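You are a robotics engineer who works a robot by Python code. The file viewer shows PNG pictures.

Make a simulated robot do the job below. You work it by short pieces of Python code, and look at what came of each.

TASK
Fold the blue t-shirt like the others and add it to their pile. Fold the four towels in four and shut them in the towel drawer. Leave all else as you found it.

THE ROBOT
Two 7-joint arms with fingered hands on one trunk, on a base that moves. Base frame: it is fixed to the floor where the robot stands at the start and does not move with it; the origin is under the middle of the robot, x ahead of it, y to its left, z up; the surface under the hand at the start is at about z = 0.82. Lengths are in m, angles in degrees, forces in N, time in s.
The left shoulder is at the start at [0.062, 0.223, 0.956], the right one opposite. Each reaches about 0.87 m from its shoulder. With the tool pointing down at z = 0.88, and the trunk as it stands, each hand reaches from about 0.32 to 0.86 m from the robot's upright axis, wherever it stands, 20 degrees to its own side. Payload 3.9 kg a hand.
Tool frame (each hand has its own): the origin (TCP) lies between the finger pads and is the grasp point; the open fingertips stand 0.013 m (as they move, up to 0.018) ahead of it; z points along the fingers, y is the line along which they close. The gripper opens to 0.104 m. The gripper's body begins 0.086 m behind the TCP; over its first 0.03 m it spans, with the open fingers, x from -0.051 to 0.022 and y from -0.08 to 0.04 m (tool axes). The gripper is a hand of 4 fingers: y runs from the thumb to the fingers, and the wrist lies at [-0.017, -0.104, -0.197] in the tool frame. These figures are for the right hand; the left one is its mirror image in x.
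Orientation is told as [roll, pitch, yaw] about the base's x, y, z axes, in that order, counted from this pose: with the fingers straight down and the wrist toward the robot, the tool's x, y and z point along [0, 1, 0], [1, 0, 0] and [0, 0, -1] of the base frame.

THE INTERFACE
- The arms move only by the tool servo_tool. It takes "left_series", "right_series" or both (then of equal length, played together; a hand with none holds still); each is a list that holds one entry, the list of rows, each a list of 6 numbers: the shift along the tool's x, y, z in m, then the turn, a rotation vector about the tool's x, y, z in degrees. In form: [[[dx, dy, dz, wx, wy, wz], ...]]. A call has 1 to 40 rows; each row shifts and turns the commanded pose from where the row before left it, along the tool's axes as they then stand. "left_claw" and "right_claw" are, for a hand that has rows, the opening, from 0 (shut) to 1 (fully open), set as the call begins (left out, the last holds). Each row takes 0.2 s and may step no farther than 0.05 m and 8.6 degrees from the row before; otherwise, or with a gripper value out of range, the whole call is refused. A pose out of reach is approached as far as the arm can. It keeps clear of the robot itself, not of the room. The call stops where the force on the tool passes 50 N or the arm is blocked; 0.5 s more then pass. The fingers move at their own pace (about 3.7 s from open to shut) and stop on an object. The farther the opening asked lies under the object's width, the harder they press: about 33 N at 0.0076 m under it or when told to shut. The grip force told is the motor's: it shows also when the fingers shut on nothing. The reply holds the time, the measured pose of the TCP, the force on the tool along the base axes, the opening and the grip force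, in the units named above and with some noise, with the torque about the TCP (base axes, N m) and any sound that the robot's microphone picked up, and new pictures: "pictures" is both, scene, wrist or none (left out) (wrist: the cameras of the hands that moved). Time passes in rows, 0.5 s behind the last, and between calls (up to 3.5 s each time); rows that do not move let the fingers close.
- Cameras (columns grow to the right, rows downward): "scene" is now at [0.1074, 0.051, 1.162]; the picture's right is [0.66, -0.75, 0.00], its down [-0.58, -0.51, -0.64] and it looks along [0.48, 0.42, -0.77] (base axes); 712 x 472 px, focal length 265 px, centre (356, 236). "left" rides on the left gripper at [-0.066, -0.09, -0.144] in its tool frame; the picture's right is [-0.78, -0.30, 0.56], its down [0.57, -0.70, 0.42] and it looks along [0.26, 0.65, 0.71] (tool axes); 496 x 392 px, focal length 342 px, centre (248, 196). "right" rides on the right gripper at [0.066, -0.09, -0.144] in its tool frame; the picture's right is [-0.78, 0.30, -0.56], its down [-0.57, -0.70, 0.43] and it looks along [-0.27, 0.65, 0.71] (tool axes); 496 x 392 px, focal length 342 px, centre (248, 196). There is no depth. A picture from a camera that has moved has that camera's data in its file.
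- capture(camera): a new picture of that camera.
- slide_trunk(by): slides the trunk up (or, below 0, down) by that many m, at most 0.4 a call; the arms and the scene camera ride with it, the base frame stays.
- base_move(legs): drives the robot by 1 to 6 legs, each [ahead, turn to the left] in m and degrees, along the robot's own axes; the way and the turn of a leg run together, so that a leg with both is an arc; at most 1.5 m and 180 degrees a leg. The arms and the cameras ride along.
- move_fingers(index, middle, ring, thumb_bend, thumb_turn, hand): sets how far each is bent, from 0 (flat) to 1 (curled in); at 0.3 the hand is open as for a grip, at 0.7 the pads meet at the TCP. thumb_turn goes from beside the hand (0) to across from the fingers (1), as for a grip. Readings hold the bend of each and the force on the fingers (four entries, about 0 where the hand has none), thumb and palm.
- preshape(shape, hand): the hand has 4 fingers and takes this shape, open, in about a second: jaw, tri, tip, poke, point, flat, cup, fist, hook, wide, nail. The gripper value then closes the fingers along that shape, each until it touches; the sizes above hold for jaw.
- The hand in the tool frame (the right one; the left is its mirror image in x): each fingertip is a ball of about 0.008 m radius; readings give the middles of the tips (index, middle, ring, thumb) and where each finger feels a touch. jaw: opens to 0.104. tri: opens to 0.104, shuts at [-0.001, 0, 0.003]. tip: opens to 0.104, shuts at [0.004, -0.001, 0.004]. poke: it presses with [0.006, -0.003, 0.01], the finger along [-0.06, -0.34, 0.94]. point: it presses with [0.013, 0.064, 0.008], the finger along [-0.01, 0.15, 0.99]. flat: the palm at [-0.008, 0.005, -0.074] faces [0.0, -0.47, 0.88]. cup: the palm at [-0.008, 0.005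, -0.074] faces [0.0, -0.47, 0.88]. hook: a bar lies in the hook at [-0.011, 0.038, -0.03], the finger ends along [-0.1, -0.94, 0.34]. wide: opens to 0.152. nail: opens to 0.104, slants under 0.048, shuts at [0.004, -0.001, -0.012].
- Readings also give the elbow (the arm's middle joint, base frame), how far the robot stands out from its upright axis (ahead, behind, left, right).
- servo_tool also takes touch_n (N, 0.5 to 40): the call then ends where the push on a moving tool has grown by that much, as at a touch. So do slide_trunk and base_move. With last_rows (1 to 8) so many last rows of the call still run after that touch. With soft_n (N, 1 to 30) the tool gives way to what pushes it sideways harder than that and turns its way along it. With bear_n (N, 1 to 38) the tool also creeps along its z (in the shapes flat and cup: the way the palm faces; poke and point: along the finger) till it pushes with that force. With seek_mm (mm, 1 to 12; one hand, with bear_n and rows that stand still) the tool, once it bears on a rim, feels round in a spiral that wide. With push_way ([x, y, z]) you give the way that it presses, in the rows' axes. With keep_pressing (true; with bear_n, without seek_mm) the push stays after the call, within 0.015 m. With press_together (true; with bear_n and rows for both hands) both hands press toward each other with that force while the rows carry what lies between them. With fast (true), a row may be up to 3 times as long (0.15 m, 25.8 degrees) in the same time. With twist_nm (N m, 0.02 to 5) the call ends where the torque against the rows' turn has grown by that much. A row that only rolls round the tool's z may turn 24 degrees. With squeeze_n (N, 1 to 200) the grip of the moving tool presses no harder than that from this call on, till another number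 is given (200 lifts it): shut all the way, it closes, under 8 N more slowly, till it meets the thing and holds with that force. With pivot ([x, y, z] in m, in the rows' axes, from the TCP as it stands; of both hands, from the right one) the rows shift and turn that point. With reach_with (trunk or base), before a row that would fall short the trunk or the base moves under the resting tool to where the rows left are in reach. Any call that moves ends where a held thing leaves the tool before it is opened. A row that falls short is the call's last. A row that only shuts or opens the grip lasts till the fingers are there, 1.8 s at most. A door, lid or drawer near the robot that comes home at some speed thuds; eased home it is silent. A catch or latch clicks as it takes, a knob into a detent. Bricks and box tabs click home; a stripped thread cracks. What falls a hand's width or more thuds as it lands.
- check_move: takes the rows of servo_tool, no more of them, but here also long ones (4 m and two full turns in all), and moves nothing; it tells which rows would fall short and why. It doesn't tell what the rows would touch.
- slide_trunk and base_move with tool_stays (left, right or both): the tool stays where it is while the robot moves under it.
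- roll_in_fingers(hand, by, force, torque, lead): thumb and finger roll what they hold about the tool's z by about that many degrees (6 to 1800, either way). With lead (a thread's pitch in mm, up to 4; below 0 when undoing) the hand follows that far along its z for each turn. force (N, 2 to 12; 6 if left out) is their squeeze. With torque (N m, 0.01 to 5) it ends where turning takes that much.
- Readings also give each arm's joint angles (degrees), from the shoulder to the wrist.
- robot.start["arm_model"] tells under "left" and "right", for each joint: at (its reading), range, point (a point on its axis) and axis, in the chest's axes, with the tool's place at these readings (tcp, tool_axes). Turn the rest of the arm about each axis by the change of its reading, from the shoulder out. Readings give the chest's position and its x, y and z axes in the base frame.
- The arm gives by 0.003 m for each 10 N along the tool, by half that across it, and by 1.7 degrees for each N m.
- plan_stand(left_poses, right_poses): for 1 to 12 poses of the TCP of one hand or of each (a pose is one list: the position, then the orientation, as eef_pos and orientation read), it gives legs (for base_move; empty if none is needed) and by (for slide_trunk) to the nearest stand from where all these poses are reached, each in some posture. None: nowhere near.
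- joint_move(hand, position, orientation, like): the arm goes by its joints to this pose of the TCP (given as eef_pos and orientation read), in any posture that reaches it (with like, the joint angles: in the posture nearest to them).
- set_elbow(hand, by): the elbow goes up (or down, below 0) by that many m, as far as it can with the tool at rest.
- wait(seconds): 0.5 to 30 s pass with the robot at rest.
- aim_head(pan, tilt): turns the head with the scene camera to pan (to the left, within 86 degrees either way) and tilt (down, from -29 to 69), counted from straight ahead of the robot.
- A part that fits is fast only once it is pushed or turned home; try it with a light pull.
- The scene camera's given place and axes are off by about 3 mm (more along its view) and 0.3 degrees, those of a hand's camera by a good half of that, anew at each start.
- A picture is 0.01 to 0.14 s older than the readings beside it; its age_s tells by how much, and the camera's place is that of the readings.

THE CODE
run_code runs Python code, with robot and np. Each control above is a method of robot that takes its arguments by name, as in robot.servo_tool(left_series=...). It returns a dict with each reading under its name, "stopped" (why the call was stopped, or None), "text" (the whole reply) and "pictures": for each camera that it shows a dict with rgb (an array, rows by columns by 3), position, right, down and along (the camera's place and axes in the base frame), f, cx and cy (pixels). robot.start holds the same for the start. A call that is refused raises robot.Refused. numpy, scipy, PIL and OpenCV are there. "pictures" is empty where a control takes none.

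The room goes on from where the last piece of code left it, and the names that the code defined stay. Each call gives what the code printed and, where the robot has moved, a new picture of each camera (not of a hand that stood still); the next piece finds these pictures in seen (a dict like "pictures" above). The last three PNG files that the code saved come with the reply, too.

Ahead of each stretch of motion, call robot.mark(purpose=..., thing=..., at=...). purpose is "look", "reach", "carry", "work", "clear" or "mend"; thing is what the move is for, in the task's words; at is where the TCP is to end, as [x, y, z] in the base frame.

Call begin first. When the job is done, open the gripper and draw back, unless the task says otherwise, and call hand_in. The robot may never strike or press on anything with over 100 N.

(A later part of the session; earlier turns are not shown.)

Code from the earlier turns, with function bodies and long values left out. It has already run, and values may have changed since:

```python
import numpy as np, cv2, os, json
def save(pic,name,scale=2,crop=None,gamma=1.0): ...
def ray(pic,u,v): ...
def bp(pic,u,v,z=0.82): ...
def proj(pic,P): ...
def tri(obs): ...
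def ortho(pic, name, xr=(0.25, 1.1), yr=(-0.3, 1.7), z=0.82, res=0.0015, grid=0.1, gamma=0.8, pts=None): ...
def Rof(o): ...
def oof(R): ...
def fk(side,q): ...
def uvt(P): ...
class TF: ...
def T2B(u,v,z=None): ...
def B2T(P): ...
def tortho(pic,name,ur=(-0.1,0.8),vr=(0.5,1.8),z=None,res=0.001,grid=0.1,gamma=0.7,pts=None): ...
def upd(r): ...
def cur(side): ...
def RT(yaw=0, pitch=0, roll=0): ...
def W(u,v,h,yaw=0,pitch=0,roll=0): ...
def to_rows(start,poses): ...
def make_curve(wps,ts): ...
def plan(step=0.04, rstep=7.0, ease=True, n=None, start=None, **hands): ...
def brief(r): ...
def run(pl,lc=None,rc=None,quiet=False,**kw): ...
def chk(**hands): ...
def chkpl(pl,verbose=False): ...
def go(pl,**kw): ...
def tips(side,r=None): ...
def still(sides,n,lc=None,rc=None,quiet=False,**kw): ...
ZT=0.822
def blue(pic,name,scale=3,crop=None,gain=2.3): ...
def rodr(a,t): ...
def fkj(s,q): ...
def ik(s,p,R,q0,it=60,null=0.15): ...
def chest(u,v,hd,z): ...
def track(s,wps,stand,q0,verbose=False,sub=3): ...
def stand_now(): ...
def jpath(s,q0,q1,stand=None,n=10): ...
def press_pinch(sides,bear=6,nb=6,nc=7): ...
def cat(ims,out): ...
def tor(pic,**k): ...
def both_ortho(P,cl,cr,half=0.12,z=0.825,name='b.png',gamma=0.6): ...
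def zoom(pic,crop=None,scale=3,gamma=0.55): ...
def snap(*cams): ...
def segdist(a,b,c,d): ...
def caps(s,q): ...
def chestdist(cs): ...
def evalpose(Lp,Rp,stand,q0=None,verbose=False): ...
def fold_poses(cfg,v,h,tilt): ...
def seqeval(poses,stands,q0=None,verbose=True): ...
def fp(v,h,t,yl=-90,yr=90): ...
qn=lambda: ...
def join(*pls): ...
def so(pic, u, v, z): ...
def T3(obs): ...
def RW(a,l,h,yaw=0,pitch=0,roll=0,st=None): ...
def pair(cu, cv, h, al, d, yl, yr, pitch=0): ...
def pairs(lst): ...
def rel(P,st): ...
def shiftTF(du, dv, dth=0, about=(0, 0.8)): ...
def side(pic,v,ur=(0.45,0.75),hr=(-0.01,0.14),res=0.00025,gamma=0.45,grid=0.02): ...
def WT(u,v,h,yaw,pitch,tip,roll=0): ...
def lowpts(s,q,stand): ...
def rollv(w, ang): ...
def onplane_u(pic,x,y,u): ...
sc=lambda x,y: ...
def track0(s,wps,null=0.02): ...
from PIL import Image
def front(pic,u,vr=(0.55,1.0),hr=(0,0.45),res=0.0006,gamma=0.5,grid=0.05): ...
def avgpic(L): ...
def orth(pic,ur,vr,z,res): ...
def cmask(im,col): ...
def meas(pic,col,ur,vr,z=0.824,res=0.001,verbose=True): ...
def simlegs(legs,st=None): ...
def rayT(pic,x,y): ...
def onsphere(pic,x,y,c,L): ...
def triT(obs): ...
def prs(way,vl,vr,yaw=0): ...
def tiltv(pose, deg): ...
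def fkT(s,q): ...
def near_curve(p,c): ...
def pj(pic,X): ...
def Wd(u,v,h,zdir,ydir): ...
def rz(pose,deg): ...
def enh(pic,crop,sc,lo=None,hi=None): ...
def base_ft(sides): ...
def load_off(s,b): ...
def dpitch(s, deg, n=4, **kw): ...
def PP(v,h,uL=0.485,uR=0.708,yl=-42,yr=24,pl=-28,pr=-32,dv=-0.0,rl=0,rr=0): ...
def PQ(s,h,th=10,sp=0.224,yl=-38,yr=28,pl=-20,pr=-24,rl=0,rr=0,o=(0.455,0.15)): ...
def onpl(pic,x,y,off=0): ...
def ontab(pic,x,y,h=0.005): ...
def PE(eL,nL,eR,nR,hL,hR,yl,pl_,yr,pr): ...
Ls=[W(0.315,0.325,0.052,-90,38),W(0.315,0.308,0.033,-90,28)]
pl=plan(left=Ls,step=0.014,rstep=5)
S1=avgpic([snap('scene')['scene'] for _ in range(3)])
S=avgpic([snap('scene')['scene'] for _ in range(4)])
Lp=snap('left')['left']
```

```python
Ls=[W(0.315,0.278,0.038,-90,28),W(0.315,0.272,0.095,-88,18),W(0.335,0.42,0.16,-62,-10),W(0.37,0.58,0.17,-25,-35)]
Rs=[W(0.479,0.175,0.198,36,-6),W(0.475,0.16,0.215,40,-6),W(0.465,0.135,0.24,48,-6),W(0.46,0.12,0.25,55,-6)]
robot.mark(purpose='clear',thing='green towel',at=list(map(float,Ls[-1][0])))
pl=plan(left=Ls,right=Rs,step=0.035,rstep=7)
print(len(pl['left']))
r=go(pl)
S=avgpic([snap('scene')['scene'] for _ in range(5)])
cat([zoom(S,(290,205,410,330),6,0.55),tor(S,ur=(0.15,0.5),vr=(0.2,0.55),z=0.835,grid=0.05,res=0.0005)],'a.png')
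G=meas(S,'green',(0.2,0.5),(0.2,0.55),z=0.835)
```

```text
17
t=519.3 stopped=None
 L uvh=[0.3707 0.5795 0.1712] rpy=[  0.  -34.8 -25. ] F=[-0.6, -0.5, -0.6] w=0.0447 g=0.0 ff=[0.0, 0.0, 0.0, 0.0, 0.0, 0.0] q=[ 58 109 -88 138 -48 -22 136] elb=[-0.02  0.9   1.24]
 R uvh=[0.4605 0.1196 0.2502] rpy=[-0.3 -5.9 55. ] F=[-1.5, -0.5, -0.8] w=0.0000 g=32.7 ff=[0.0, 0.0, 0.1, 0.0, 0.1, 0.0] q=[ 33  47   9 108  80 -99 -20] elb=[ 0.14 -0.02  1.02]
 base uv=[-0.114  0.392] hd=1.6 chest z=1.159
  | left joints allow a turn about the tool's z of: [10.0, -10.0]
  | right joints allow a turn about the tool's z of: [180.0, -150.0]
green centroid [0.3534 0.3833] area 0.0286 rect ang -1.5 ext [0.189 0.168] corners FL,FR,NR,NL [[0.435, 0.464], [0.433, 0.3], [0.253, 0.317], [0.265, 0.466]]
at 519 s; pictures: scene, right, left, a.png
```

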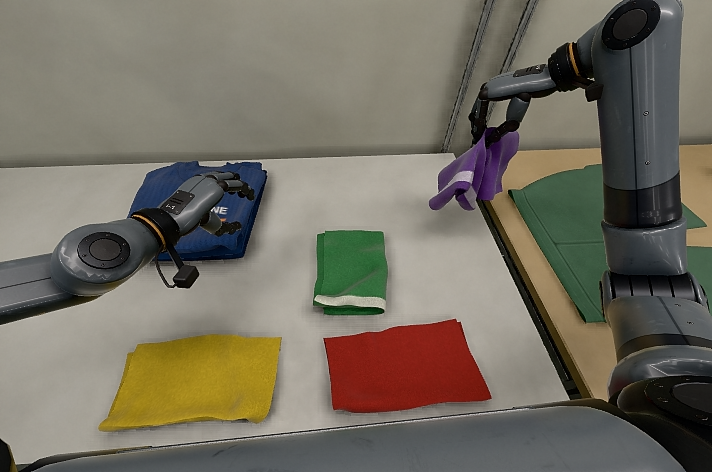

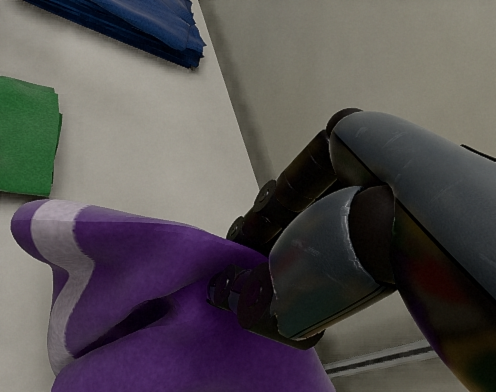

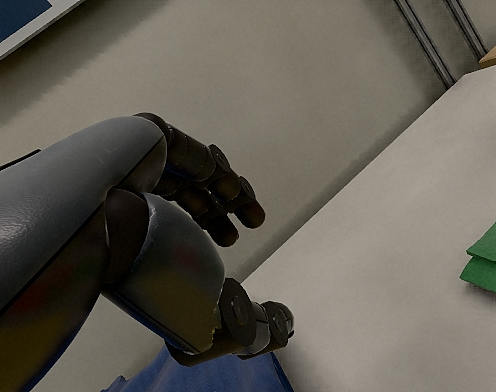

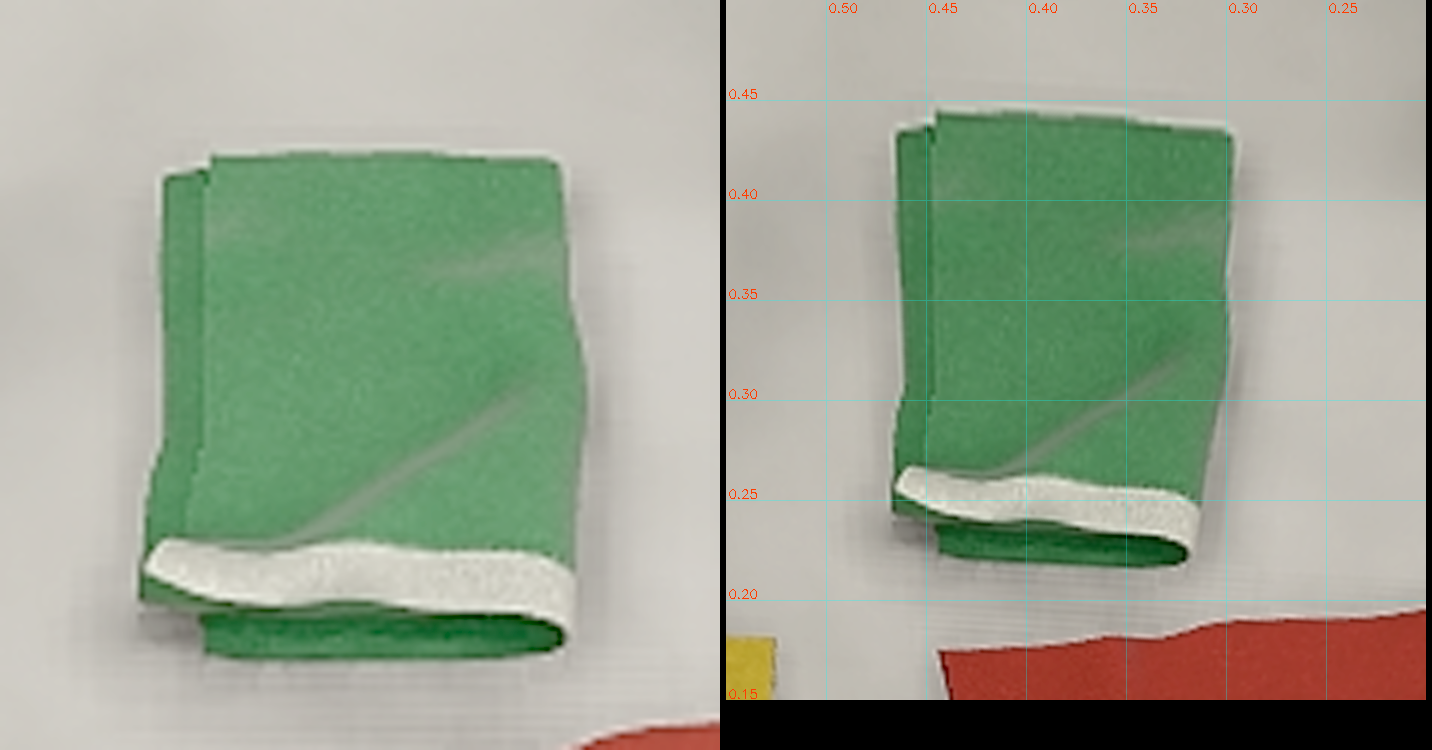

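```python
robot.mark(purpose='reach',thing='towel drawer',at=list(map(float,W(-0.05,0.46,-0.10)[0])))
r=upd(robot.base_move(legs=[[-0.37,-1.4]])); brief(r)
print(r['stands out'])
S=avgpic([snap('scene')['scene'] for _ in range(5)])
Image.fromarray(zoom(S,(150,150,560,472),3,0.6)).save('a.png')
meas(S,'yellow',(0,0.25),(0.45,0.9));meas(S,'red',(0,0.215),(0.1,0.5));meas(S,'green',(0.2,0.5),(0.2,0.55),z=0.835);
```

```text
t=522.0 stopped=None
 L uvh=[-0.0074  0.5573  0.1703] rpy=[  0.1 -34.7 -26.6] F=[-0.4, 0.0, -0.7] w=0.0447 g=0.0 ff=[0.1, 0.0, 0.0, 0.0, 0.1, 0.1] q=[ 58 109 -88 138 -48 -22 136] elb=[-0.39  0.88  1.24]
 R uvh=[0.0699 0.095  0.2489] rpy=[-0.3 -5.9 53.4] F=[-1.3, 0.0, -0.5] w=0.0000 g=32.6 ff=[0.0, 0.0, 0.0, 0.0, 0.0, 0.0] q=[ 33  47   9 108  80 -99 -20] elb=[-0.26 -0.04  1.02]
 base uv=[-0.499  0.382] hd=0.5 chest z=1.159
[0.62, 0.24, 0.58, 0.5]
yellow centroid [0.1236 0.6393] area 0.0273 rect ang 0.0 ext [0.155 0.269] corners FL,FR,NR,NL [[0.197, 0.73], [0.183, 0.53], [0.055, 0.542], [0.055, 0.798]]
red centroid [0.1262 0.2927] area 0.0383 rect ang 2.6 ext [0.15  0.289] corners FL,FR,NR,NL [[0.18, 0.442], [0.205, 0.172], [0.063, 0.15], [0.067, 0.423]]
green centroid [0.3715 0.3899] area 0.0204 rect ang 0.0 ext [0.169 0.163] corners FL,FR,NR,NL [[0.436, 0.459], [0.441, 0.303], [0.345, 0.306], [0.293, 0.462]]
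at 522 s; pictures: scene, right, left, a.png
```

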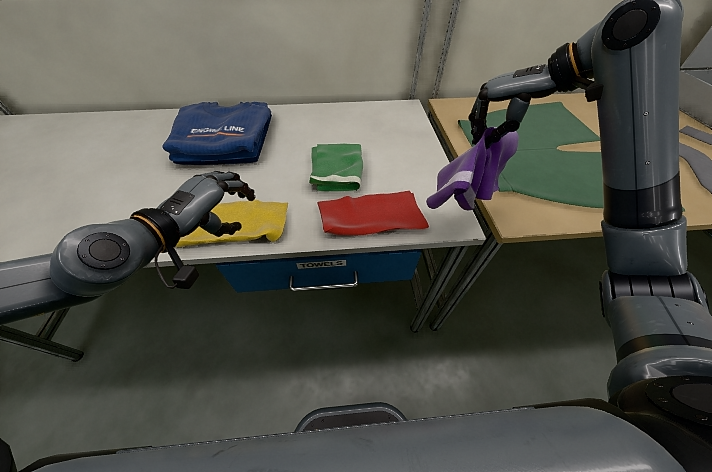

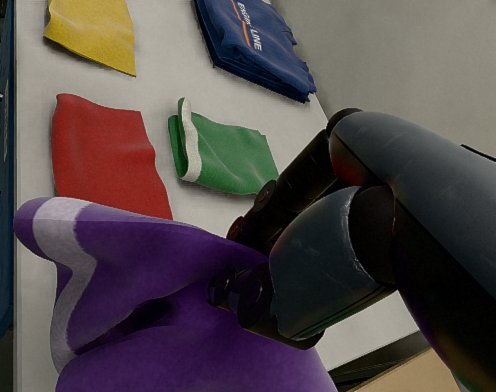

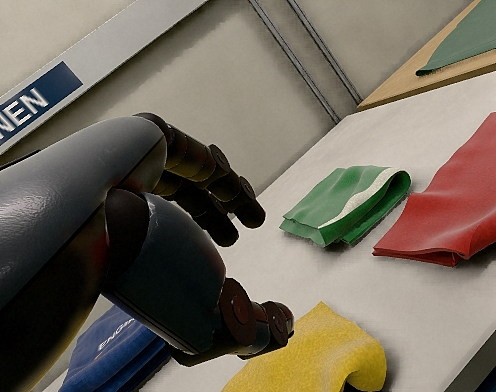

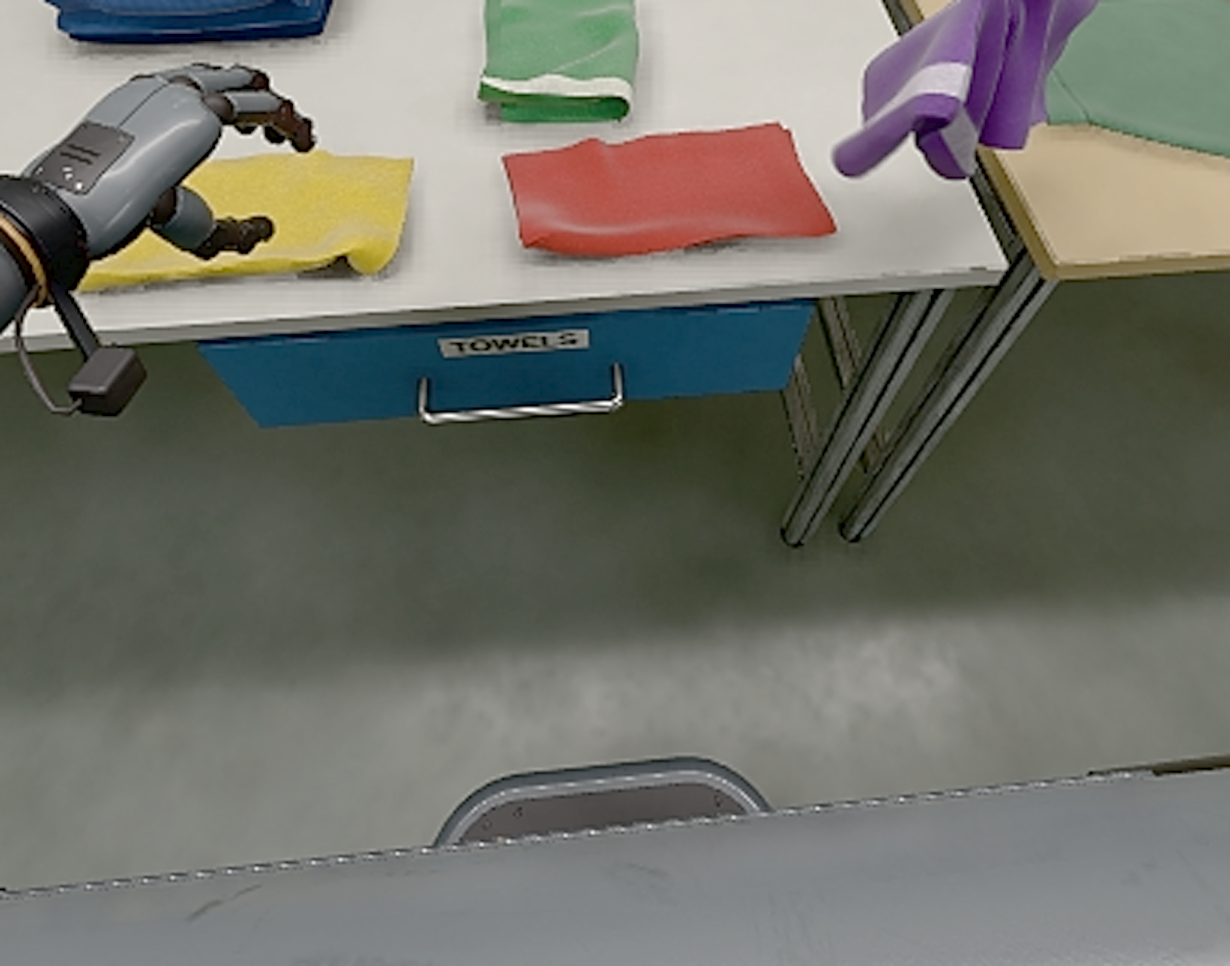

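```python
Lp=avgpic([snap('left')['left'] for _ in range(4)]); Rp=avgpic([snap('right')['right'] for _ in range(4)])
def onu(pic,x,y,u):
    p,d=rayT(pic,x,y);t=(u-p[0])/d[0];return (p+t*d).round(4)
for uf in (0.0,0.015,0.03):
    f1=onu(S,291.5,277,uf);f2=onu(S,355.6,272.3,uf);hh=(f1[2]+f2[2])/2
    print(uf,'feet',f1,f2,'bar',ontab(S,292.5,289.3,hh),ontab(S,356.5,284.7,hh),'face',onu(S,217,264.5,uf),onu(S,237,292,uf),onu(S,421,250,uf),onu(S,410.5,280,uf))
print('table edge',ontab(S,300,252.5,0),ontab(S,485,239.5,0))
Image.fromarray(zoom(S,(205,190,435,300),7,0.55)).save('a.png')
cat([zoom(Lp,(210,140,496,392),3.4,0.55),zoom(Rp,(0,0,300,240),3,0.55)],'b.png')
```

```text
0.0 feet [ 0.      0.5243 -0.1013] [ 0.      0.3477 -0.1005] bar [-0.0377  0.5191 -0.1009] [-0.0381  0.3484 -0.1009] face [ 0.      0.6894 -0.0147] [ 0.      0.6934 -0.1651] [ 0.      0.1806 -0.0118] [ 0.      0.1817 -0.1697]
0.015 feet [ 0.015   0.5303 -0.1273] [ 0.015   0.3465 -0.1265] bar [-0.0243  0.5248 -0.1269] [-0.0246  0.3472 -0.1269] face [ 0.015   0.702  -0.0372] [ 0.015   0.7062 -0.1937] [ 0.015   0.1727 -0.0342] [ 0.015   0.1738 -0.1985]
0.03 feet [ 0.03    0.5362 -0.1533] [ 0.03    0.3453 -0.1525] bar [-0.0108  0.5306 -0.1529] [-0.0111  0.346  -0.1529] face [ 0.03    0.7146 -0.0597] [ 0.03    0.7189 -0.2223] [ 0.03    0.1648 -0.0566] [ 0.03    0.166  -0.2272]
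table edge [0.009  0.4848 0.    ] [0.011  0.0135 0.    ]
at 524 s; pictures: a.png, b.png
```

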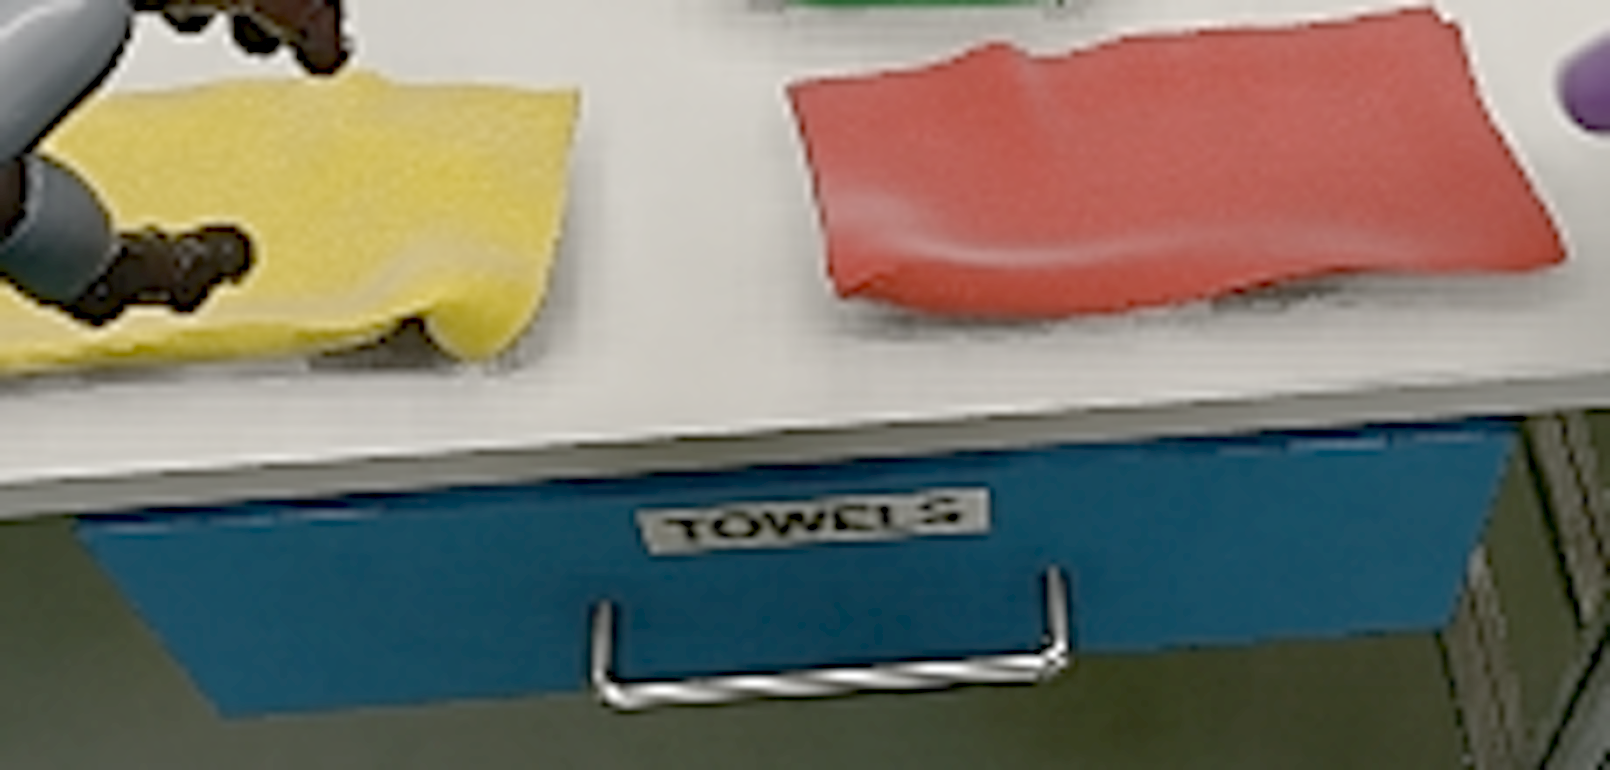

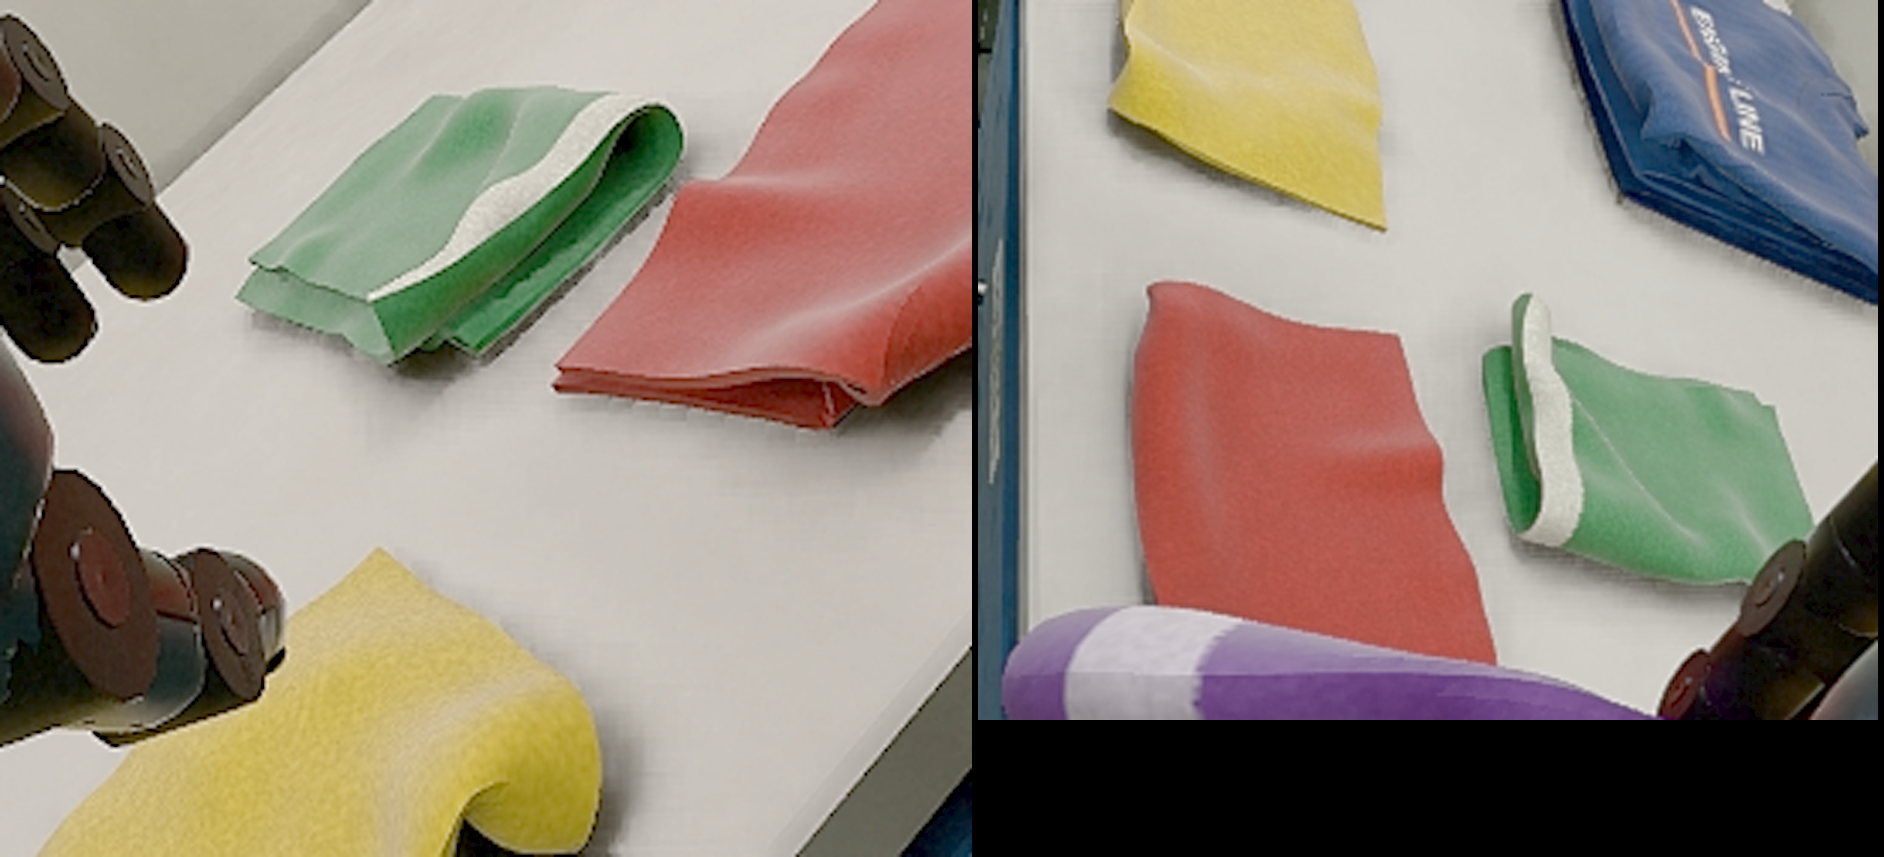

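```python
print(rayT(Rp,0,0)[0])
print('label',triT([(S,346,262.5),(Rp,5.5,160)]),'left foot',triT([(S,291.5,277),(Rp,4,97)]))
print('edge',triT([(S,300,252.5),(Rp,16,100)]))
Image.fromarray(zoom(Rp,(0,0,60,260),4,0.45)).save('a.png')
st=tuple(np.round(stand_now(),3))
for yaw,pitch in [(0,-60),(0,-70),(0,-80),(-15,-65),(-25,-65)]:
  for cz in (1.16,1.08):
    o=evalpose(W(-0.025,0.455,-0.125,yaw,pitch),cur('right'),st[:3]+(cz,),{'left':np.array([48,61,-42,101,47,-70,48.]),'right':qn()['right']},False)
    o2=evalpose(W(-0.125,0.455,-0.125,yaw,pitch),cur('right'),st[:3]+(cz,),o['q'],False)
    print(yaw,pitch,cz,[(round(float(k['err']),3),int(k['mg']),round(float(k['dc']),3),k['q']['left'].astype(int).tolist()) for k in (o,o2)])
```

```text
[-0.04736487  0.05157756  0.3824    ]
label (array([ 0.0016,  0.3679, -0.0628]), [0.0088, 0.0088]) left foot (array([ 5.000e-04,  5.230e-01, -1.143e-01]), [0.0071, 0.0071])
edge (array([ 0.0203,  0.4803, -0.0509]), [0.0234, 0.0234])
0 -60 1.16 [(0.0, 35, 0.052, [4, 28, -65, 74, -99, -68, 136]), (0.0, 35, 0.025, [-4, 32, -71, 82, -103, -77, 133])]
0 -60 1.08 [(0.0, 30, 0.045, [4, 35, -64, 94, -91, -67, 123]), (0.0, 32, -0.015, [-6, 40, -70, 101, -99, -75, 122])]
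0 -70 1.16 [(0.0, 28, 0.044, [8, 24, -68, 63, -105, -79, 144]), (0.0, 28, 0.039, [-1, 28, -73, 71, -108, -87, 140])]
0 -70 1.08 [(0.0, 30, 0.054, [4, 32, -64, 85, -103, -73, 132]), (0.0, 32, 0.006, [-4, 37, -70, 93, -108, -81, 129])]
0 -80 1.16 [(0.0, 20, 0.032, [12, 18, -69, 49, -109, -90, 151]), (0.0, 18, 0.041, [3, 23, -74, 59, -112, -97, 146])]
0 -80 1.08 [(0.0, 30, 0.054, [8, 29, -66, 75, -109, -82, 139]), (0.0, 25, 0.027, [0, 33, -72, 83, -113, -90, 134])]
-15 -65 1.16 [(0.0, 21, 0.066, [15, 36, -77, 72, -102, -70, 151]), (0.0, 27, 0.067, [7, 40, -82, 80, -105, -78, 145])]
-15 -65 1.08 [(0.0, 30, 0.081, [10, 45, -69, 92, -101, -62, 140]), (0.0, 32, 0.027, [2, 49, -75, 100, -105, -71, 136])]
-25 -65 1.16 [(0.0, 24, 0.0, [-20, 1, -22, 77, -16, 44, 8]), (0.0, 34, 0.027, [-32, 15, -37, 91, 4, 46, -8])]
-25 -65 1.08 [(0.0, 25, -0.0, [-27, 2, -24, 96, -23, 33, 16]), (0.0, 25, 0.014, [-40, 17, -35, 109, -1, 35, -5])]
at 524 s; pictures: a.png
```

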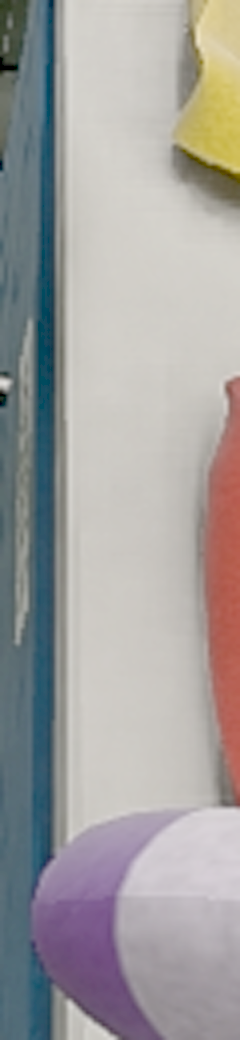

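```python
print(ontab(Rp,16,100,0))
Ls=[W(-0.02,0.545,0.09,-22,-42),W(-0.06,0.51,0.01,-16,-52),W(-0.085,0.46,-0.06,-10,-58),W(-0.08,0.427,-0.097,-6,-60)]
st=tuple(np.round(stand_now(),3))
seqeval([(w,cur('right')) for w in Ls],[st]*4,q0=qn())
pl=plan(left=Ls,step=0.035,rstep=6)
print(len(pl['left']),chkpl(pl))
```

```text
[-0.0024  0.4085  0.    ]
(np.float64(-0.496), np.float64(0.383), np.float64(0.547), np.float64(1.159)) err 0.000 mg 13 chest 0.115 arms 0.335 {'left': [18, 90, -63, 131, -61, -38, 131], 'right': [31, 71, -3, 108, 98, -79, -19]}
(np.float64(-0.496), np.float64(0.383), np.float64(0.547), np.float64(1.159)) err 0.000 mg 26 chest 0.079 arms 0.335 {'left': [5, 67, -66, 118, -83, -54, 130], 'right': [31, 72, -4, 108, 99, -78, -19]}
(np.float64(-0.496), np.float64(0.383), np.float64(0.547), np.float64(1.159)) err 0.000 mg 36 chest 0.034 arms 0.335 {'left': [3, 47, -72, 100, -95, -66, 130], 'right': [31, 73, -5, 108, 100, -77, -20]}
(np.float64(-0.496), np.float64(0.383), np.float64(0.547), np.float64(1.159)) err 0.000 mg 36 chest 0.030 arms 0.335 {'left': [4, 34, -73, 86, -97, -71, 131], 'right': [31, 74, -5, 108, 101, -77, -20]}
12 True
at 524 s; pictures: scene
```

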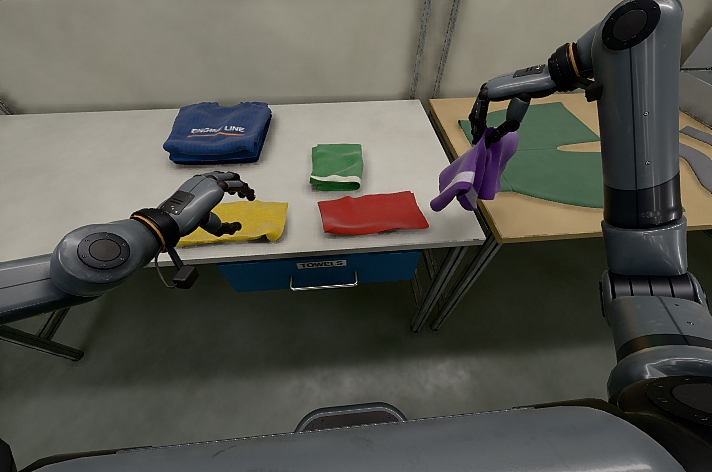

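```python
robot.mark(purpose='reach',thing='towel drawer',at=list(map(float,W(-0.027,0.427,-0.127)[0])))
r=go(pl)
S2=avgpic([snap('scene')['scene'] for _ in range(3)]); Lp=avgpic([snap('left')['left'] for _ in range(4)])
Image.fromarray(zoom(Lp,None,2.5,0.5)).save('a.png')
for X in [(-0.031,0.345,-0.125),(-0.031,0.435,-0.125),(0.008,0.345,-0.125)]: print(pj(Lp,X))
```

```text
t=527.4 stopped=None
 L uvh=[-0.0809  0.4269 -0.0961] rpy=[  0.3 -60.3  -6.5] F=[-0.6, -0.6, -0.1] w=0.0447 g=0.0 ff=[0.0, 0.0, 0.1, 0.0, 0.0, 0.0] q=[ 23  36 -97  86 -78 -88 132] elb=[-0.31  0.75  0.93]
 R uvh=[0.0692 0.0946 0.2497] rpy=[-0.4 -5.9 53.5] F=[-1.4, 0.1, -0.2] w=0.0000 g=32.4 ff=[0.1, 0.0, 0.1, 0.1, 0.0, 0.0] q=[ 33  47   9 108  80 -99 -20] elb=[-0.26 -0.04  1.02]
 base uv=[-0.499  0.382] hd=0.5 chest z=1.160
  | left joints allow a turn about the tool's z of: [190.0, -80.0]
[406.84221066 226.48865397]
[284.52454096 303.36353986]
[396.20407968 226.40685979]
at 527 s; pictures: scene, left, a.png
```

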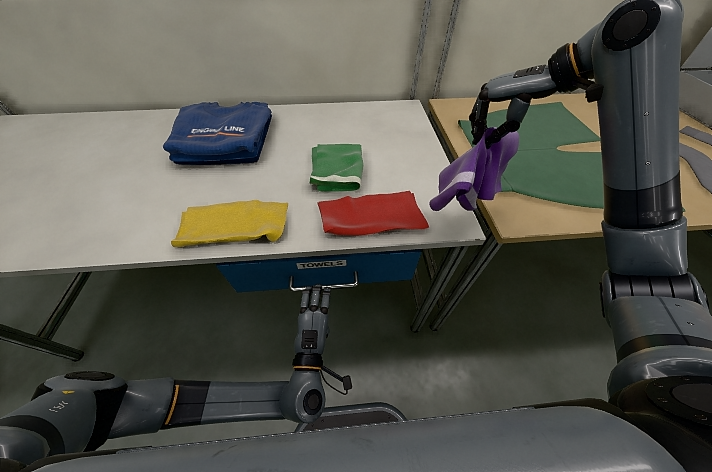

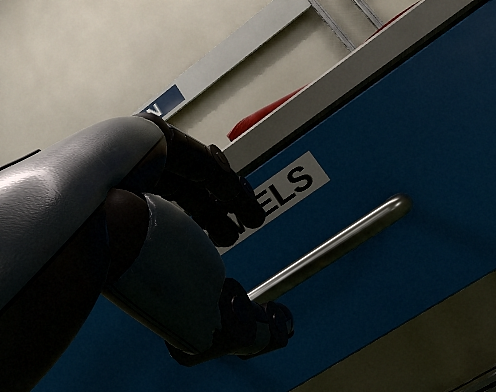

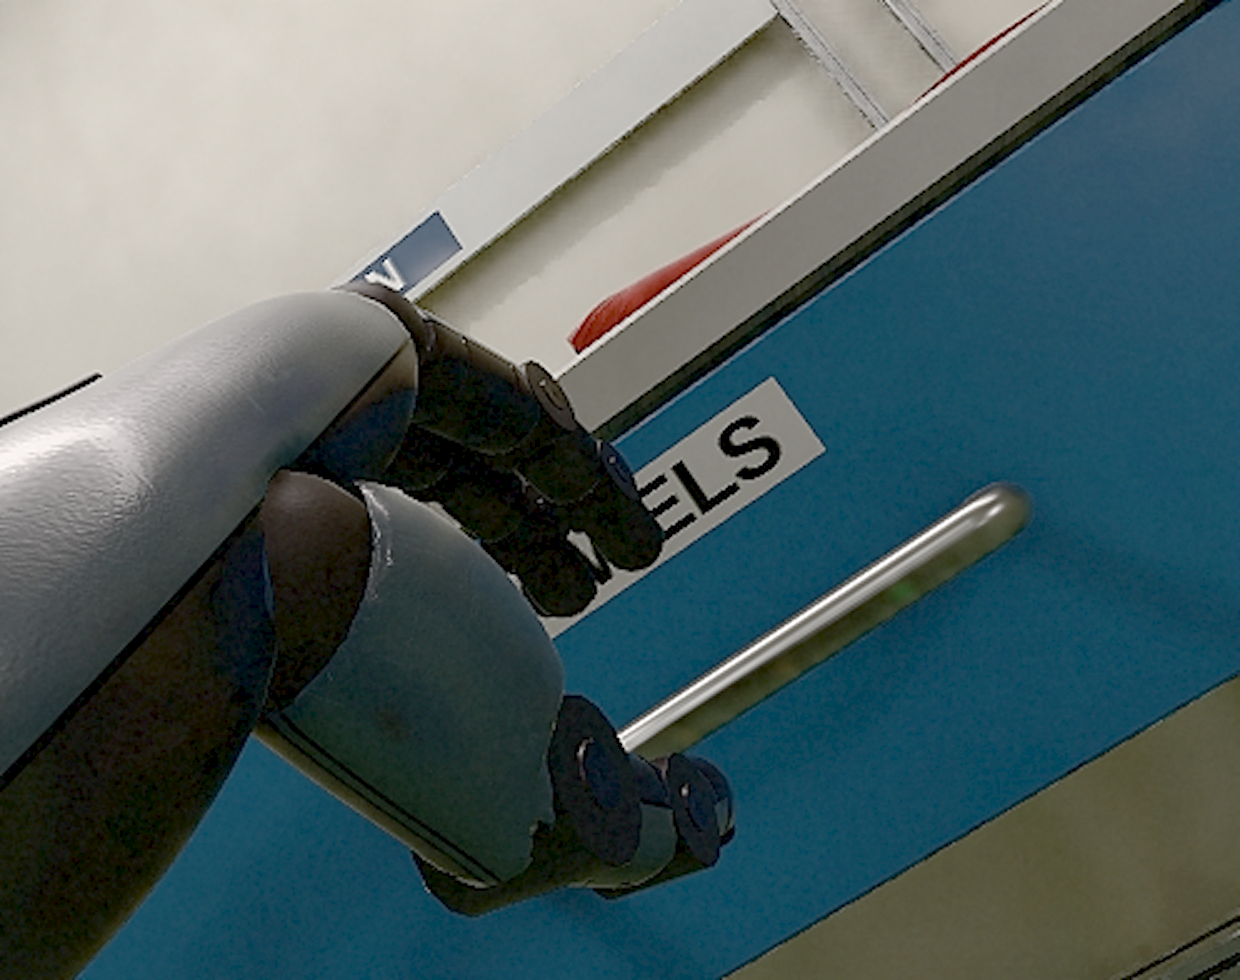

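```python
print('corner',triT([(S2,356.5,284.7),(Lp,398,206)]))
print('label TR',triT([(S2,346.2,259.8),(Lp,309.5,151)]),'label BR',triT([(S2,346.5,265.7),(Lp,330,180)]))
for u in (-0.045,-0.035,-0.025): print(u,onu(Lp,380,217,u),onu(Lp,270,289,u))
# table's top edge and lower edge in the left picture
for u in (-0.005,0.0,0.005,0.01): print(u,onu(Lp,231,142,u),onu(Lp,420,2,u),'low',onu(Lp,300,131,u),'face bottom',onu(Lp,400,325,u+0.005))
print([pj(S2,t-[0,0,ZT]).round(1) for t in tips('left')])
Image.fromarray(zoom(S2,(275,250,375,340),9,0.5)).save('a.png')
```

```text
corner (array([-0.0331,  0.3453, -0.1118]), [0.003, 0.003])
label TR (array([ 0.006 ,  0.3678, -0.0435]), [0.0045, 0.0045]) label BR (array([ 0.0049,  0.368 , -0.071 ]), [0.0043, 0.0043])
-0.045 [-0.045   0.3559 -0.1112] [-0.045   0.4345 -0.1119]
-0.035 [-0.035   0.3548 -0.1116] [-0.035   0.4371 -0.1123]
-0.025 [-0.025   0.3537 -0.112 ] [-0.025   0.4397 -0.1128]
-0.005 [-0.005   0.4087 -0.0037] [-0.005   0.2419 -0.004 ] low [-0.005   0.361  -0.0293] face bottom [ 0.      0.3827 -0.1798]
0.0 [ 0.      0.4093 -0.0017] [ 0.      0.2392 -0.0021] low [ 0.      0.3607 -0.0279] face bottom [ 0.005   0.3828 -0.1813]
0.005 [5.000e-03 4.099e-01 2.000e-04] [ 5.000e-03  2.365e-01 -1.000e-04] low [ 0.005   0.3603 -0.0264] face bottom [ 0.01    0.3829 -0.1828]
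0.01 [0.01   0.4105 0.0022] [0.01   0.2338 0.0018] low [ 0.01   0.36  -0.025] face bottom [ 0.015   0.383  -0.1843]
[array([330.8, 290.3]), array([323.2, 290. ]), array([314.8, 290.9]), array([327.7, 309.9])]
at 527 s; pictures: a.png
```

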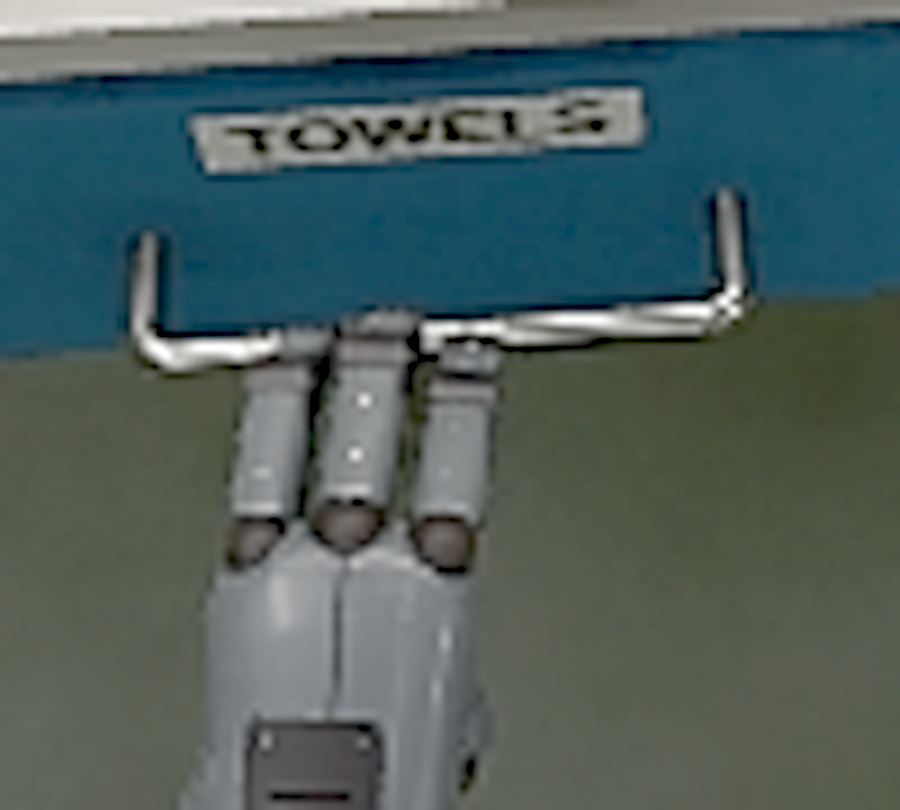

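```python
Lg=W(-0.029,0.424,-0.1155,-2,-60)
pl=plan(left=[W(-0.058,0.425,-0.100,-4,-60),Lg],step=0.012)
r=go(pl,lc=0.36,touch_n=8,quiet=True)
r=still(['left'],8,lc=0,squeeze_n=20)
print(r['left_fingertips'])
Lp=snap('left')['left']; Image.fromarray(zoom(Lp,(150,120,450,392),3,0.45)).save('a.png')
```

```text
t=533.3 stopped=None
 L uvh=[-0.0283  0.4238 -0.1168] rpy=[ -0.6 -59.6  -1.3] F=[1.7, -1.5, -0.2] w=0.0000 g=19.9 ff=[15.2, 2.0, 4.4, 0.0, 20.4, 0.0] q=[ 25  30 -94  76 -73 -86 134] elb=[-0.3   0.72  0.92]
 R uvh=[0.0696 0.0956 0.2493] rpy=[-0.3 -5.9 53.5] F=[-1.0, -0.4, -0.8] w=0.0000 g=32.8 ff=[0.0, 0.1, 0.1, 0.0, 0.1, 0.1] q=[ 33  47   9 108  80 -99 -20] elb=[-0.26 -0.04  1.02]
 base uv=[-0.499  0.382] hd=0.6 chest z=1.160
  | left joints allow a turn about the tool's z of: [200.0, -70.0]
[[-0.0075, 0.0056, 0.0053], [0.0106, 0.0051, 0.0033], [0.0303, 0.0056, 0.0007], [0.0005, -0.0112, 0.0017]]
at 533 s; pictures: scene, left, a.png
```

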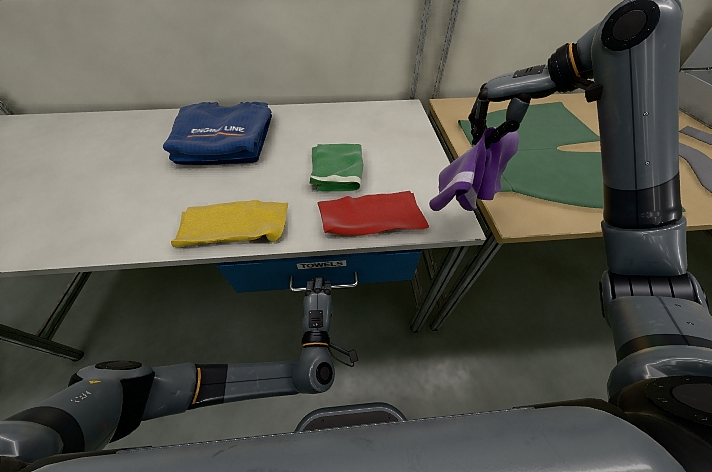

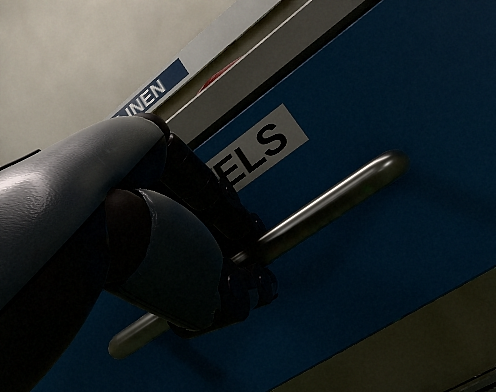

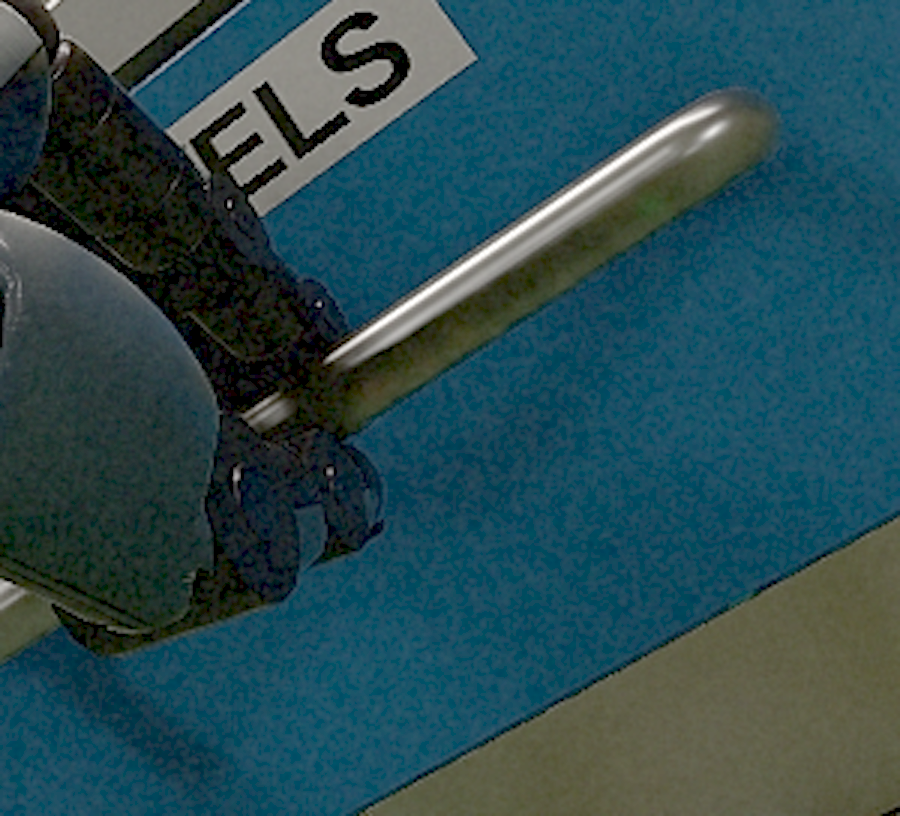

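```python
p=B2T(cur('left')[0]); Lo=(np.array(T2B(p[0]-0.09,p[1],p[2])),cur('left')[1])
robot.mark(purpose='work',thing='towel drawer',at=list(map(float,W(-0.33,0.424,-0.117)[0])))
pl=plan(left=[Lo],step=0.014)
r=go(pl,soft_n=6)
print(r['left_fingertips'])
S=avgpic([snap('scene')['scene'] for _ in range(4)])
Image.fromarray(zoom(S,(180,220,470,400),5,0.5)).save('a.png')
```

```text
t=535.5 stopped=None
 L uvh=[-0.1183  0.424  -0.1163] rpy=[ -0.7 -59.7  -1.1] F=[2.7, 0.3, -0.2] w=0.0000 g=20.6 ff=[15.6, 3.5, 3.2, 0.0, 19.1, 0.0] q=[ 18  31 -98  82 -79 -94 131] elb=[-0.34  0.73  0.91]
 R uvh=[0.0691 0.0955 0.2498] rpy=[-0.3 -5.9 53.5] F=[-1.2, -0.1, -0.6] w=0.0000 g=33.1 ff=[0.0, 0.0, 0.1, 0.0, 0.0, 0.0] q=[ 33  47   9 108  80 -99 -20] elb=[-0.26 -0.04  1.02]
 base uv=[-0.499  0.382] hd=0.6 chest z=1.160
  | left joints allow a turn about the tool's z of: [230.0, -70.0]
[[-0.0075, 0.0056, 0.0053], [0.0106, 0.0051, 0.0033], [0.0303, 0.0056, 0.0007], [0.0005, -0.0112, 0.0017]]
at 536 s; pictures: scene, left, a.png
```

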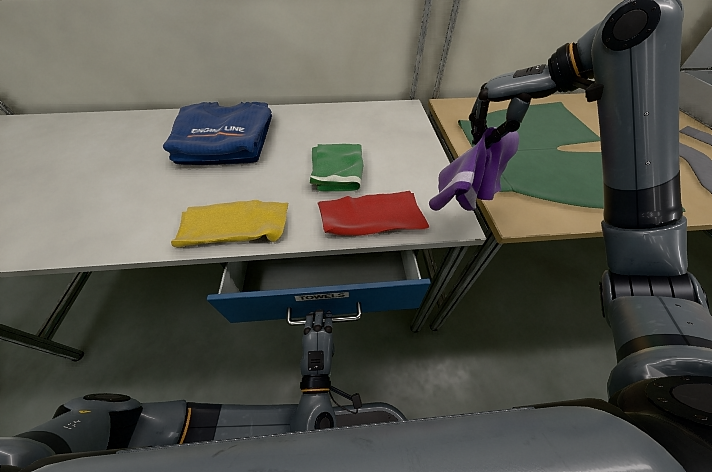

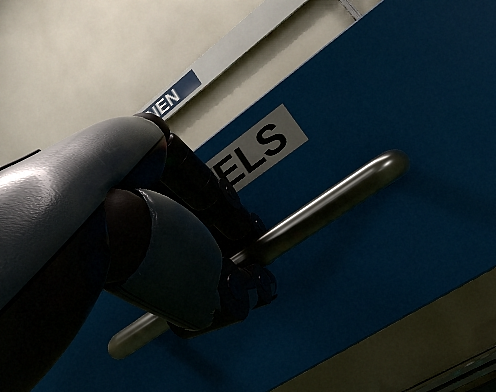

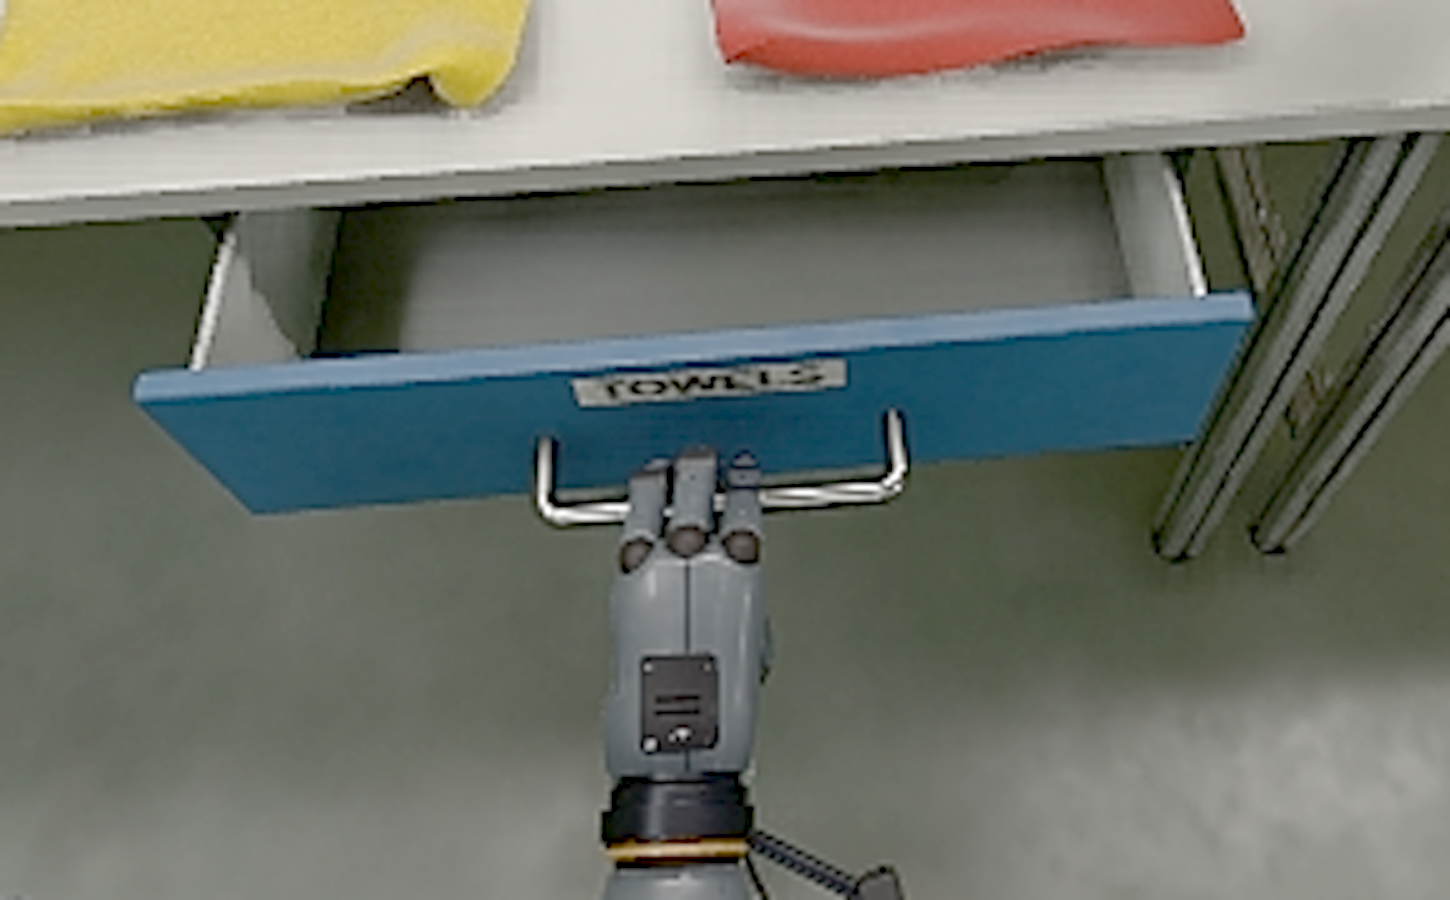

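```python
robot.mark(purpose='work',thing='towel drawer',at=list(map(float,W(-0.42,0.424,-0.117)[0])))
r=upd(robot.base_move(legs=[[-0.30,-0.5]],touch_n=10)); brief(r)
print(r['left_fingertips'])
S=avgpic([snap('scene')['scene'] for _ in range(4)])
Image.fromarray(zoom(S,(180,120,470,360),4.5,0.5)).save('a.png')
```

```text
t=542.1 stopped=stopped in leg 1: the force on the tool changed by as much as was asked; the commanded pose now lies on the row's line, as far along as the tool got
 L uvh=[-0.3923  0.4235 -0.1168] rpy=[ -0.7 -59.6  -1.1] F=[2.5, -0.6, -0.3] w=0.0000 g=19.7 ff=[16.0, 2.8, 3.3, 0.0, 20.1, 0.0] q=[ 18  32 -97  82 -79 -93 131] elb=[-0.62  0.73  0.91]
 R uvh=[-0.2072  0.0938  0.2491] rpy=[-0.3 -5.9 53.4] F=[-1.1, -0.3, -0.4] w=0.0000 g=33.1 ff=[0.0, 0.0, 0.0, 0.1, 0.1, 0.0] q=[ 33  47   9 108  80 -99 -20] elb=[-0.53 -0.04  1.02]
 base uv=[-0.777  0.381] hd=0.3 chest z=1.160
  | stopped in leg 1: the force on the tool changed by as much as was asked; the commanded pose now lies on the row's line, as far along as the tool got
[[-0.0075, 0.0056, 0.0053], [0.0116, 0.0051, 0.0017], [0.0303, 0.0056, 0.0007], [0.0007, -0.0111, 0.0018]]
at 542 s; pictures: scene, right, left, a.png
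```

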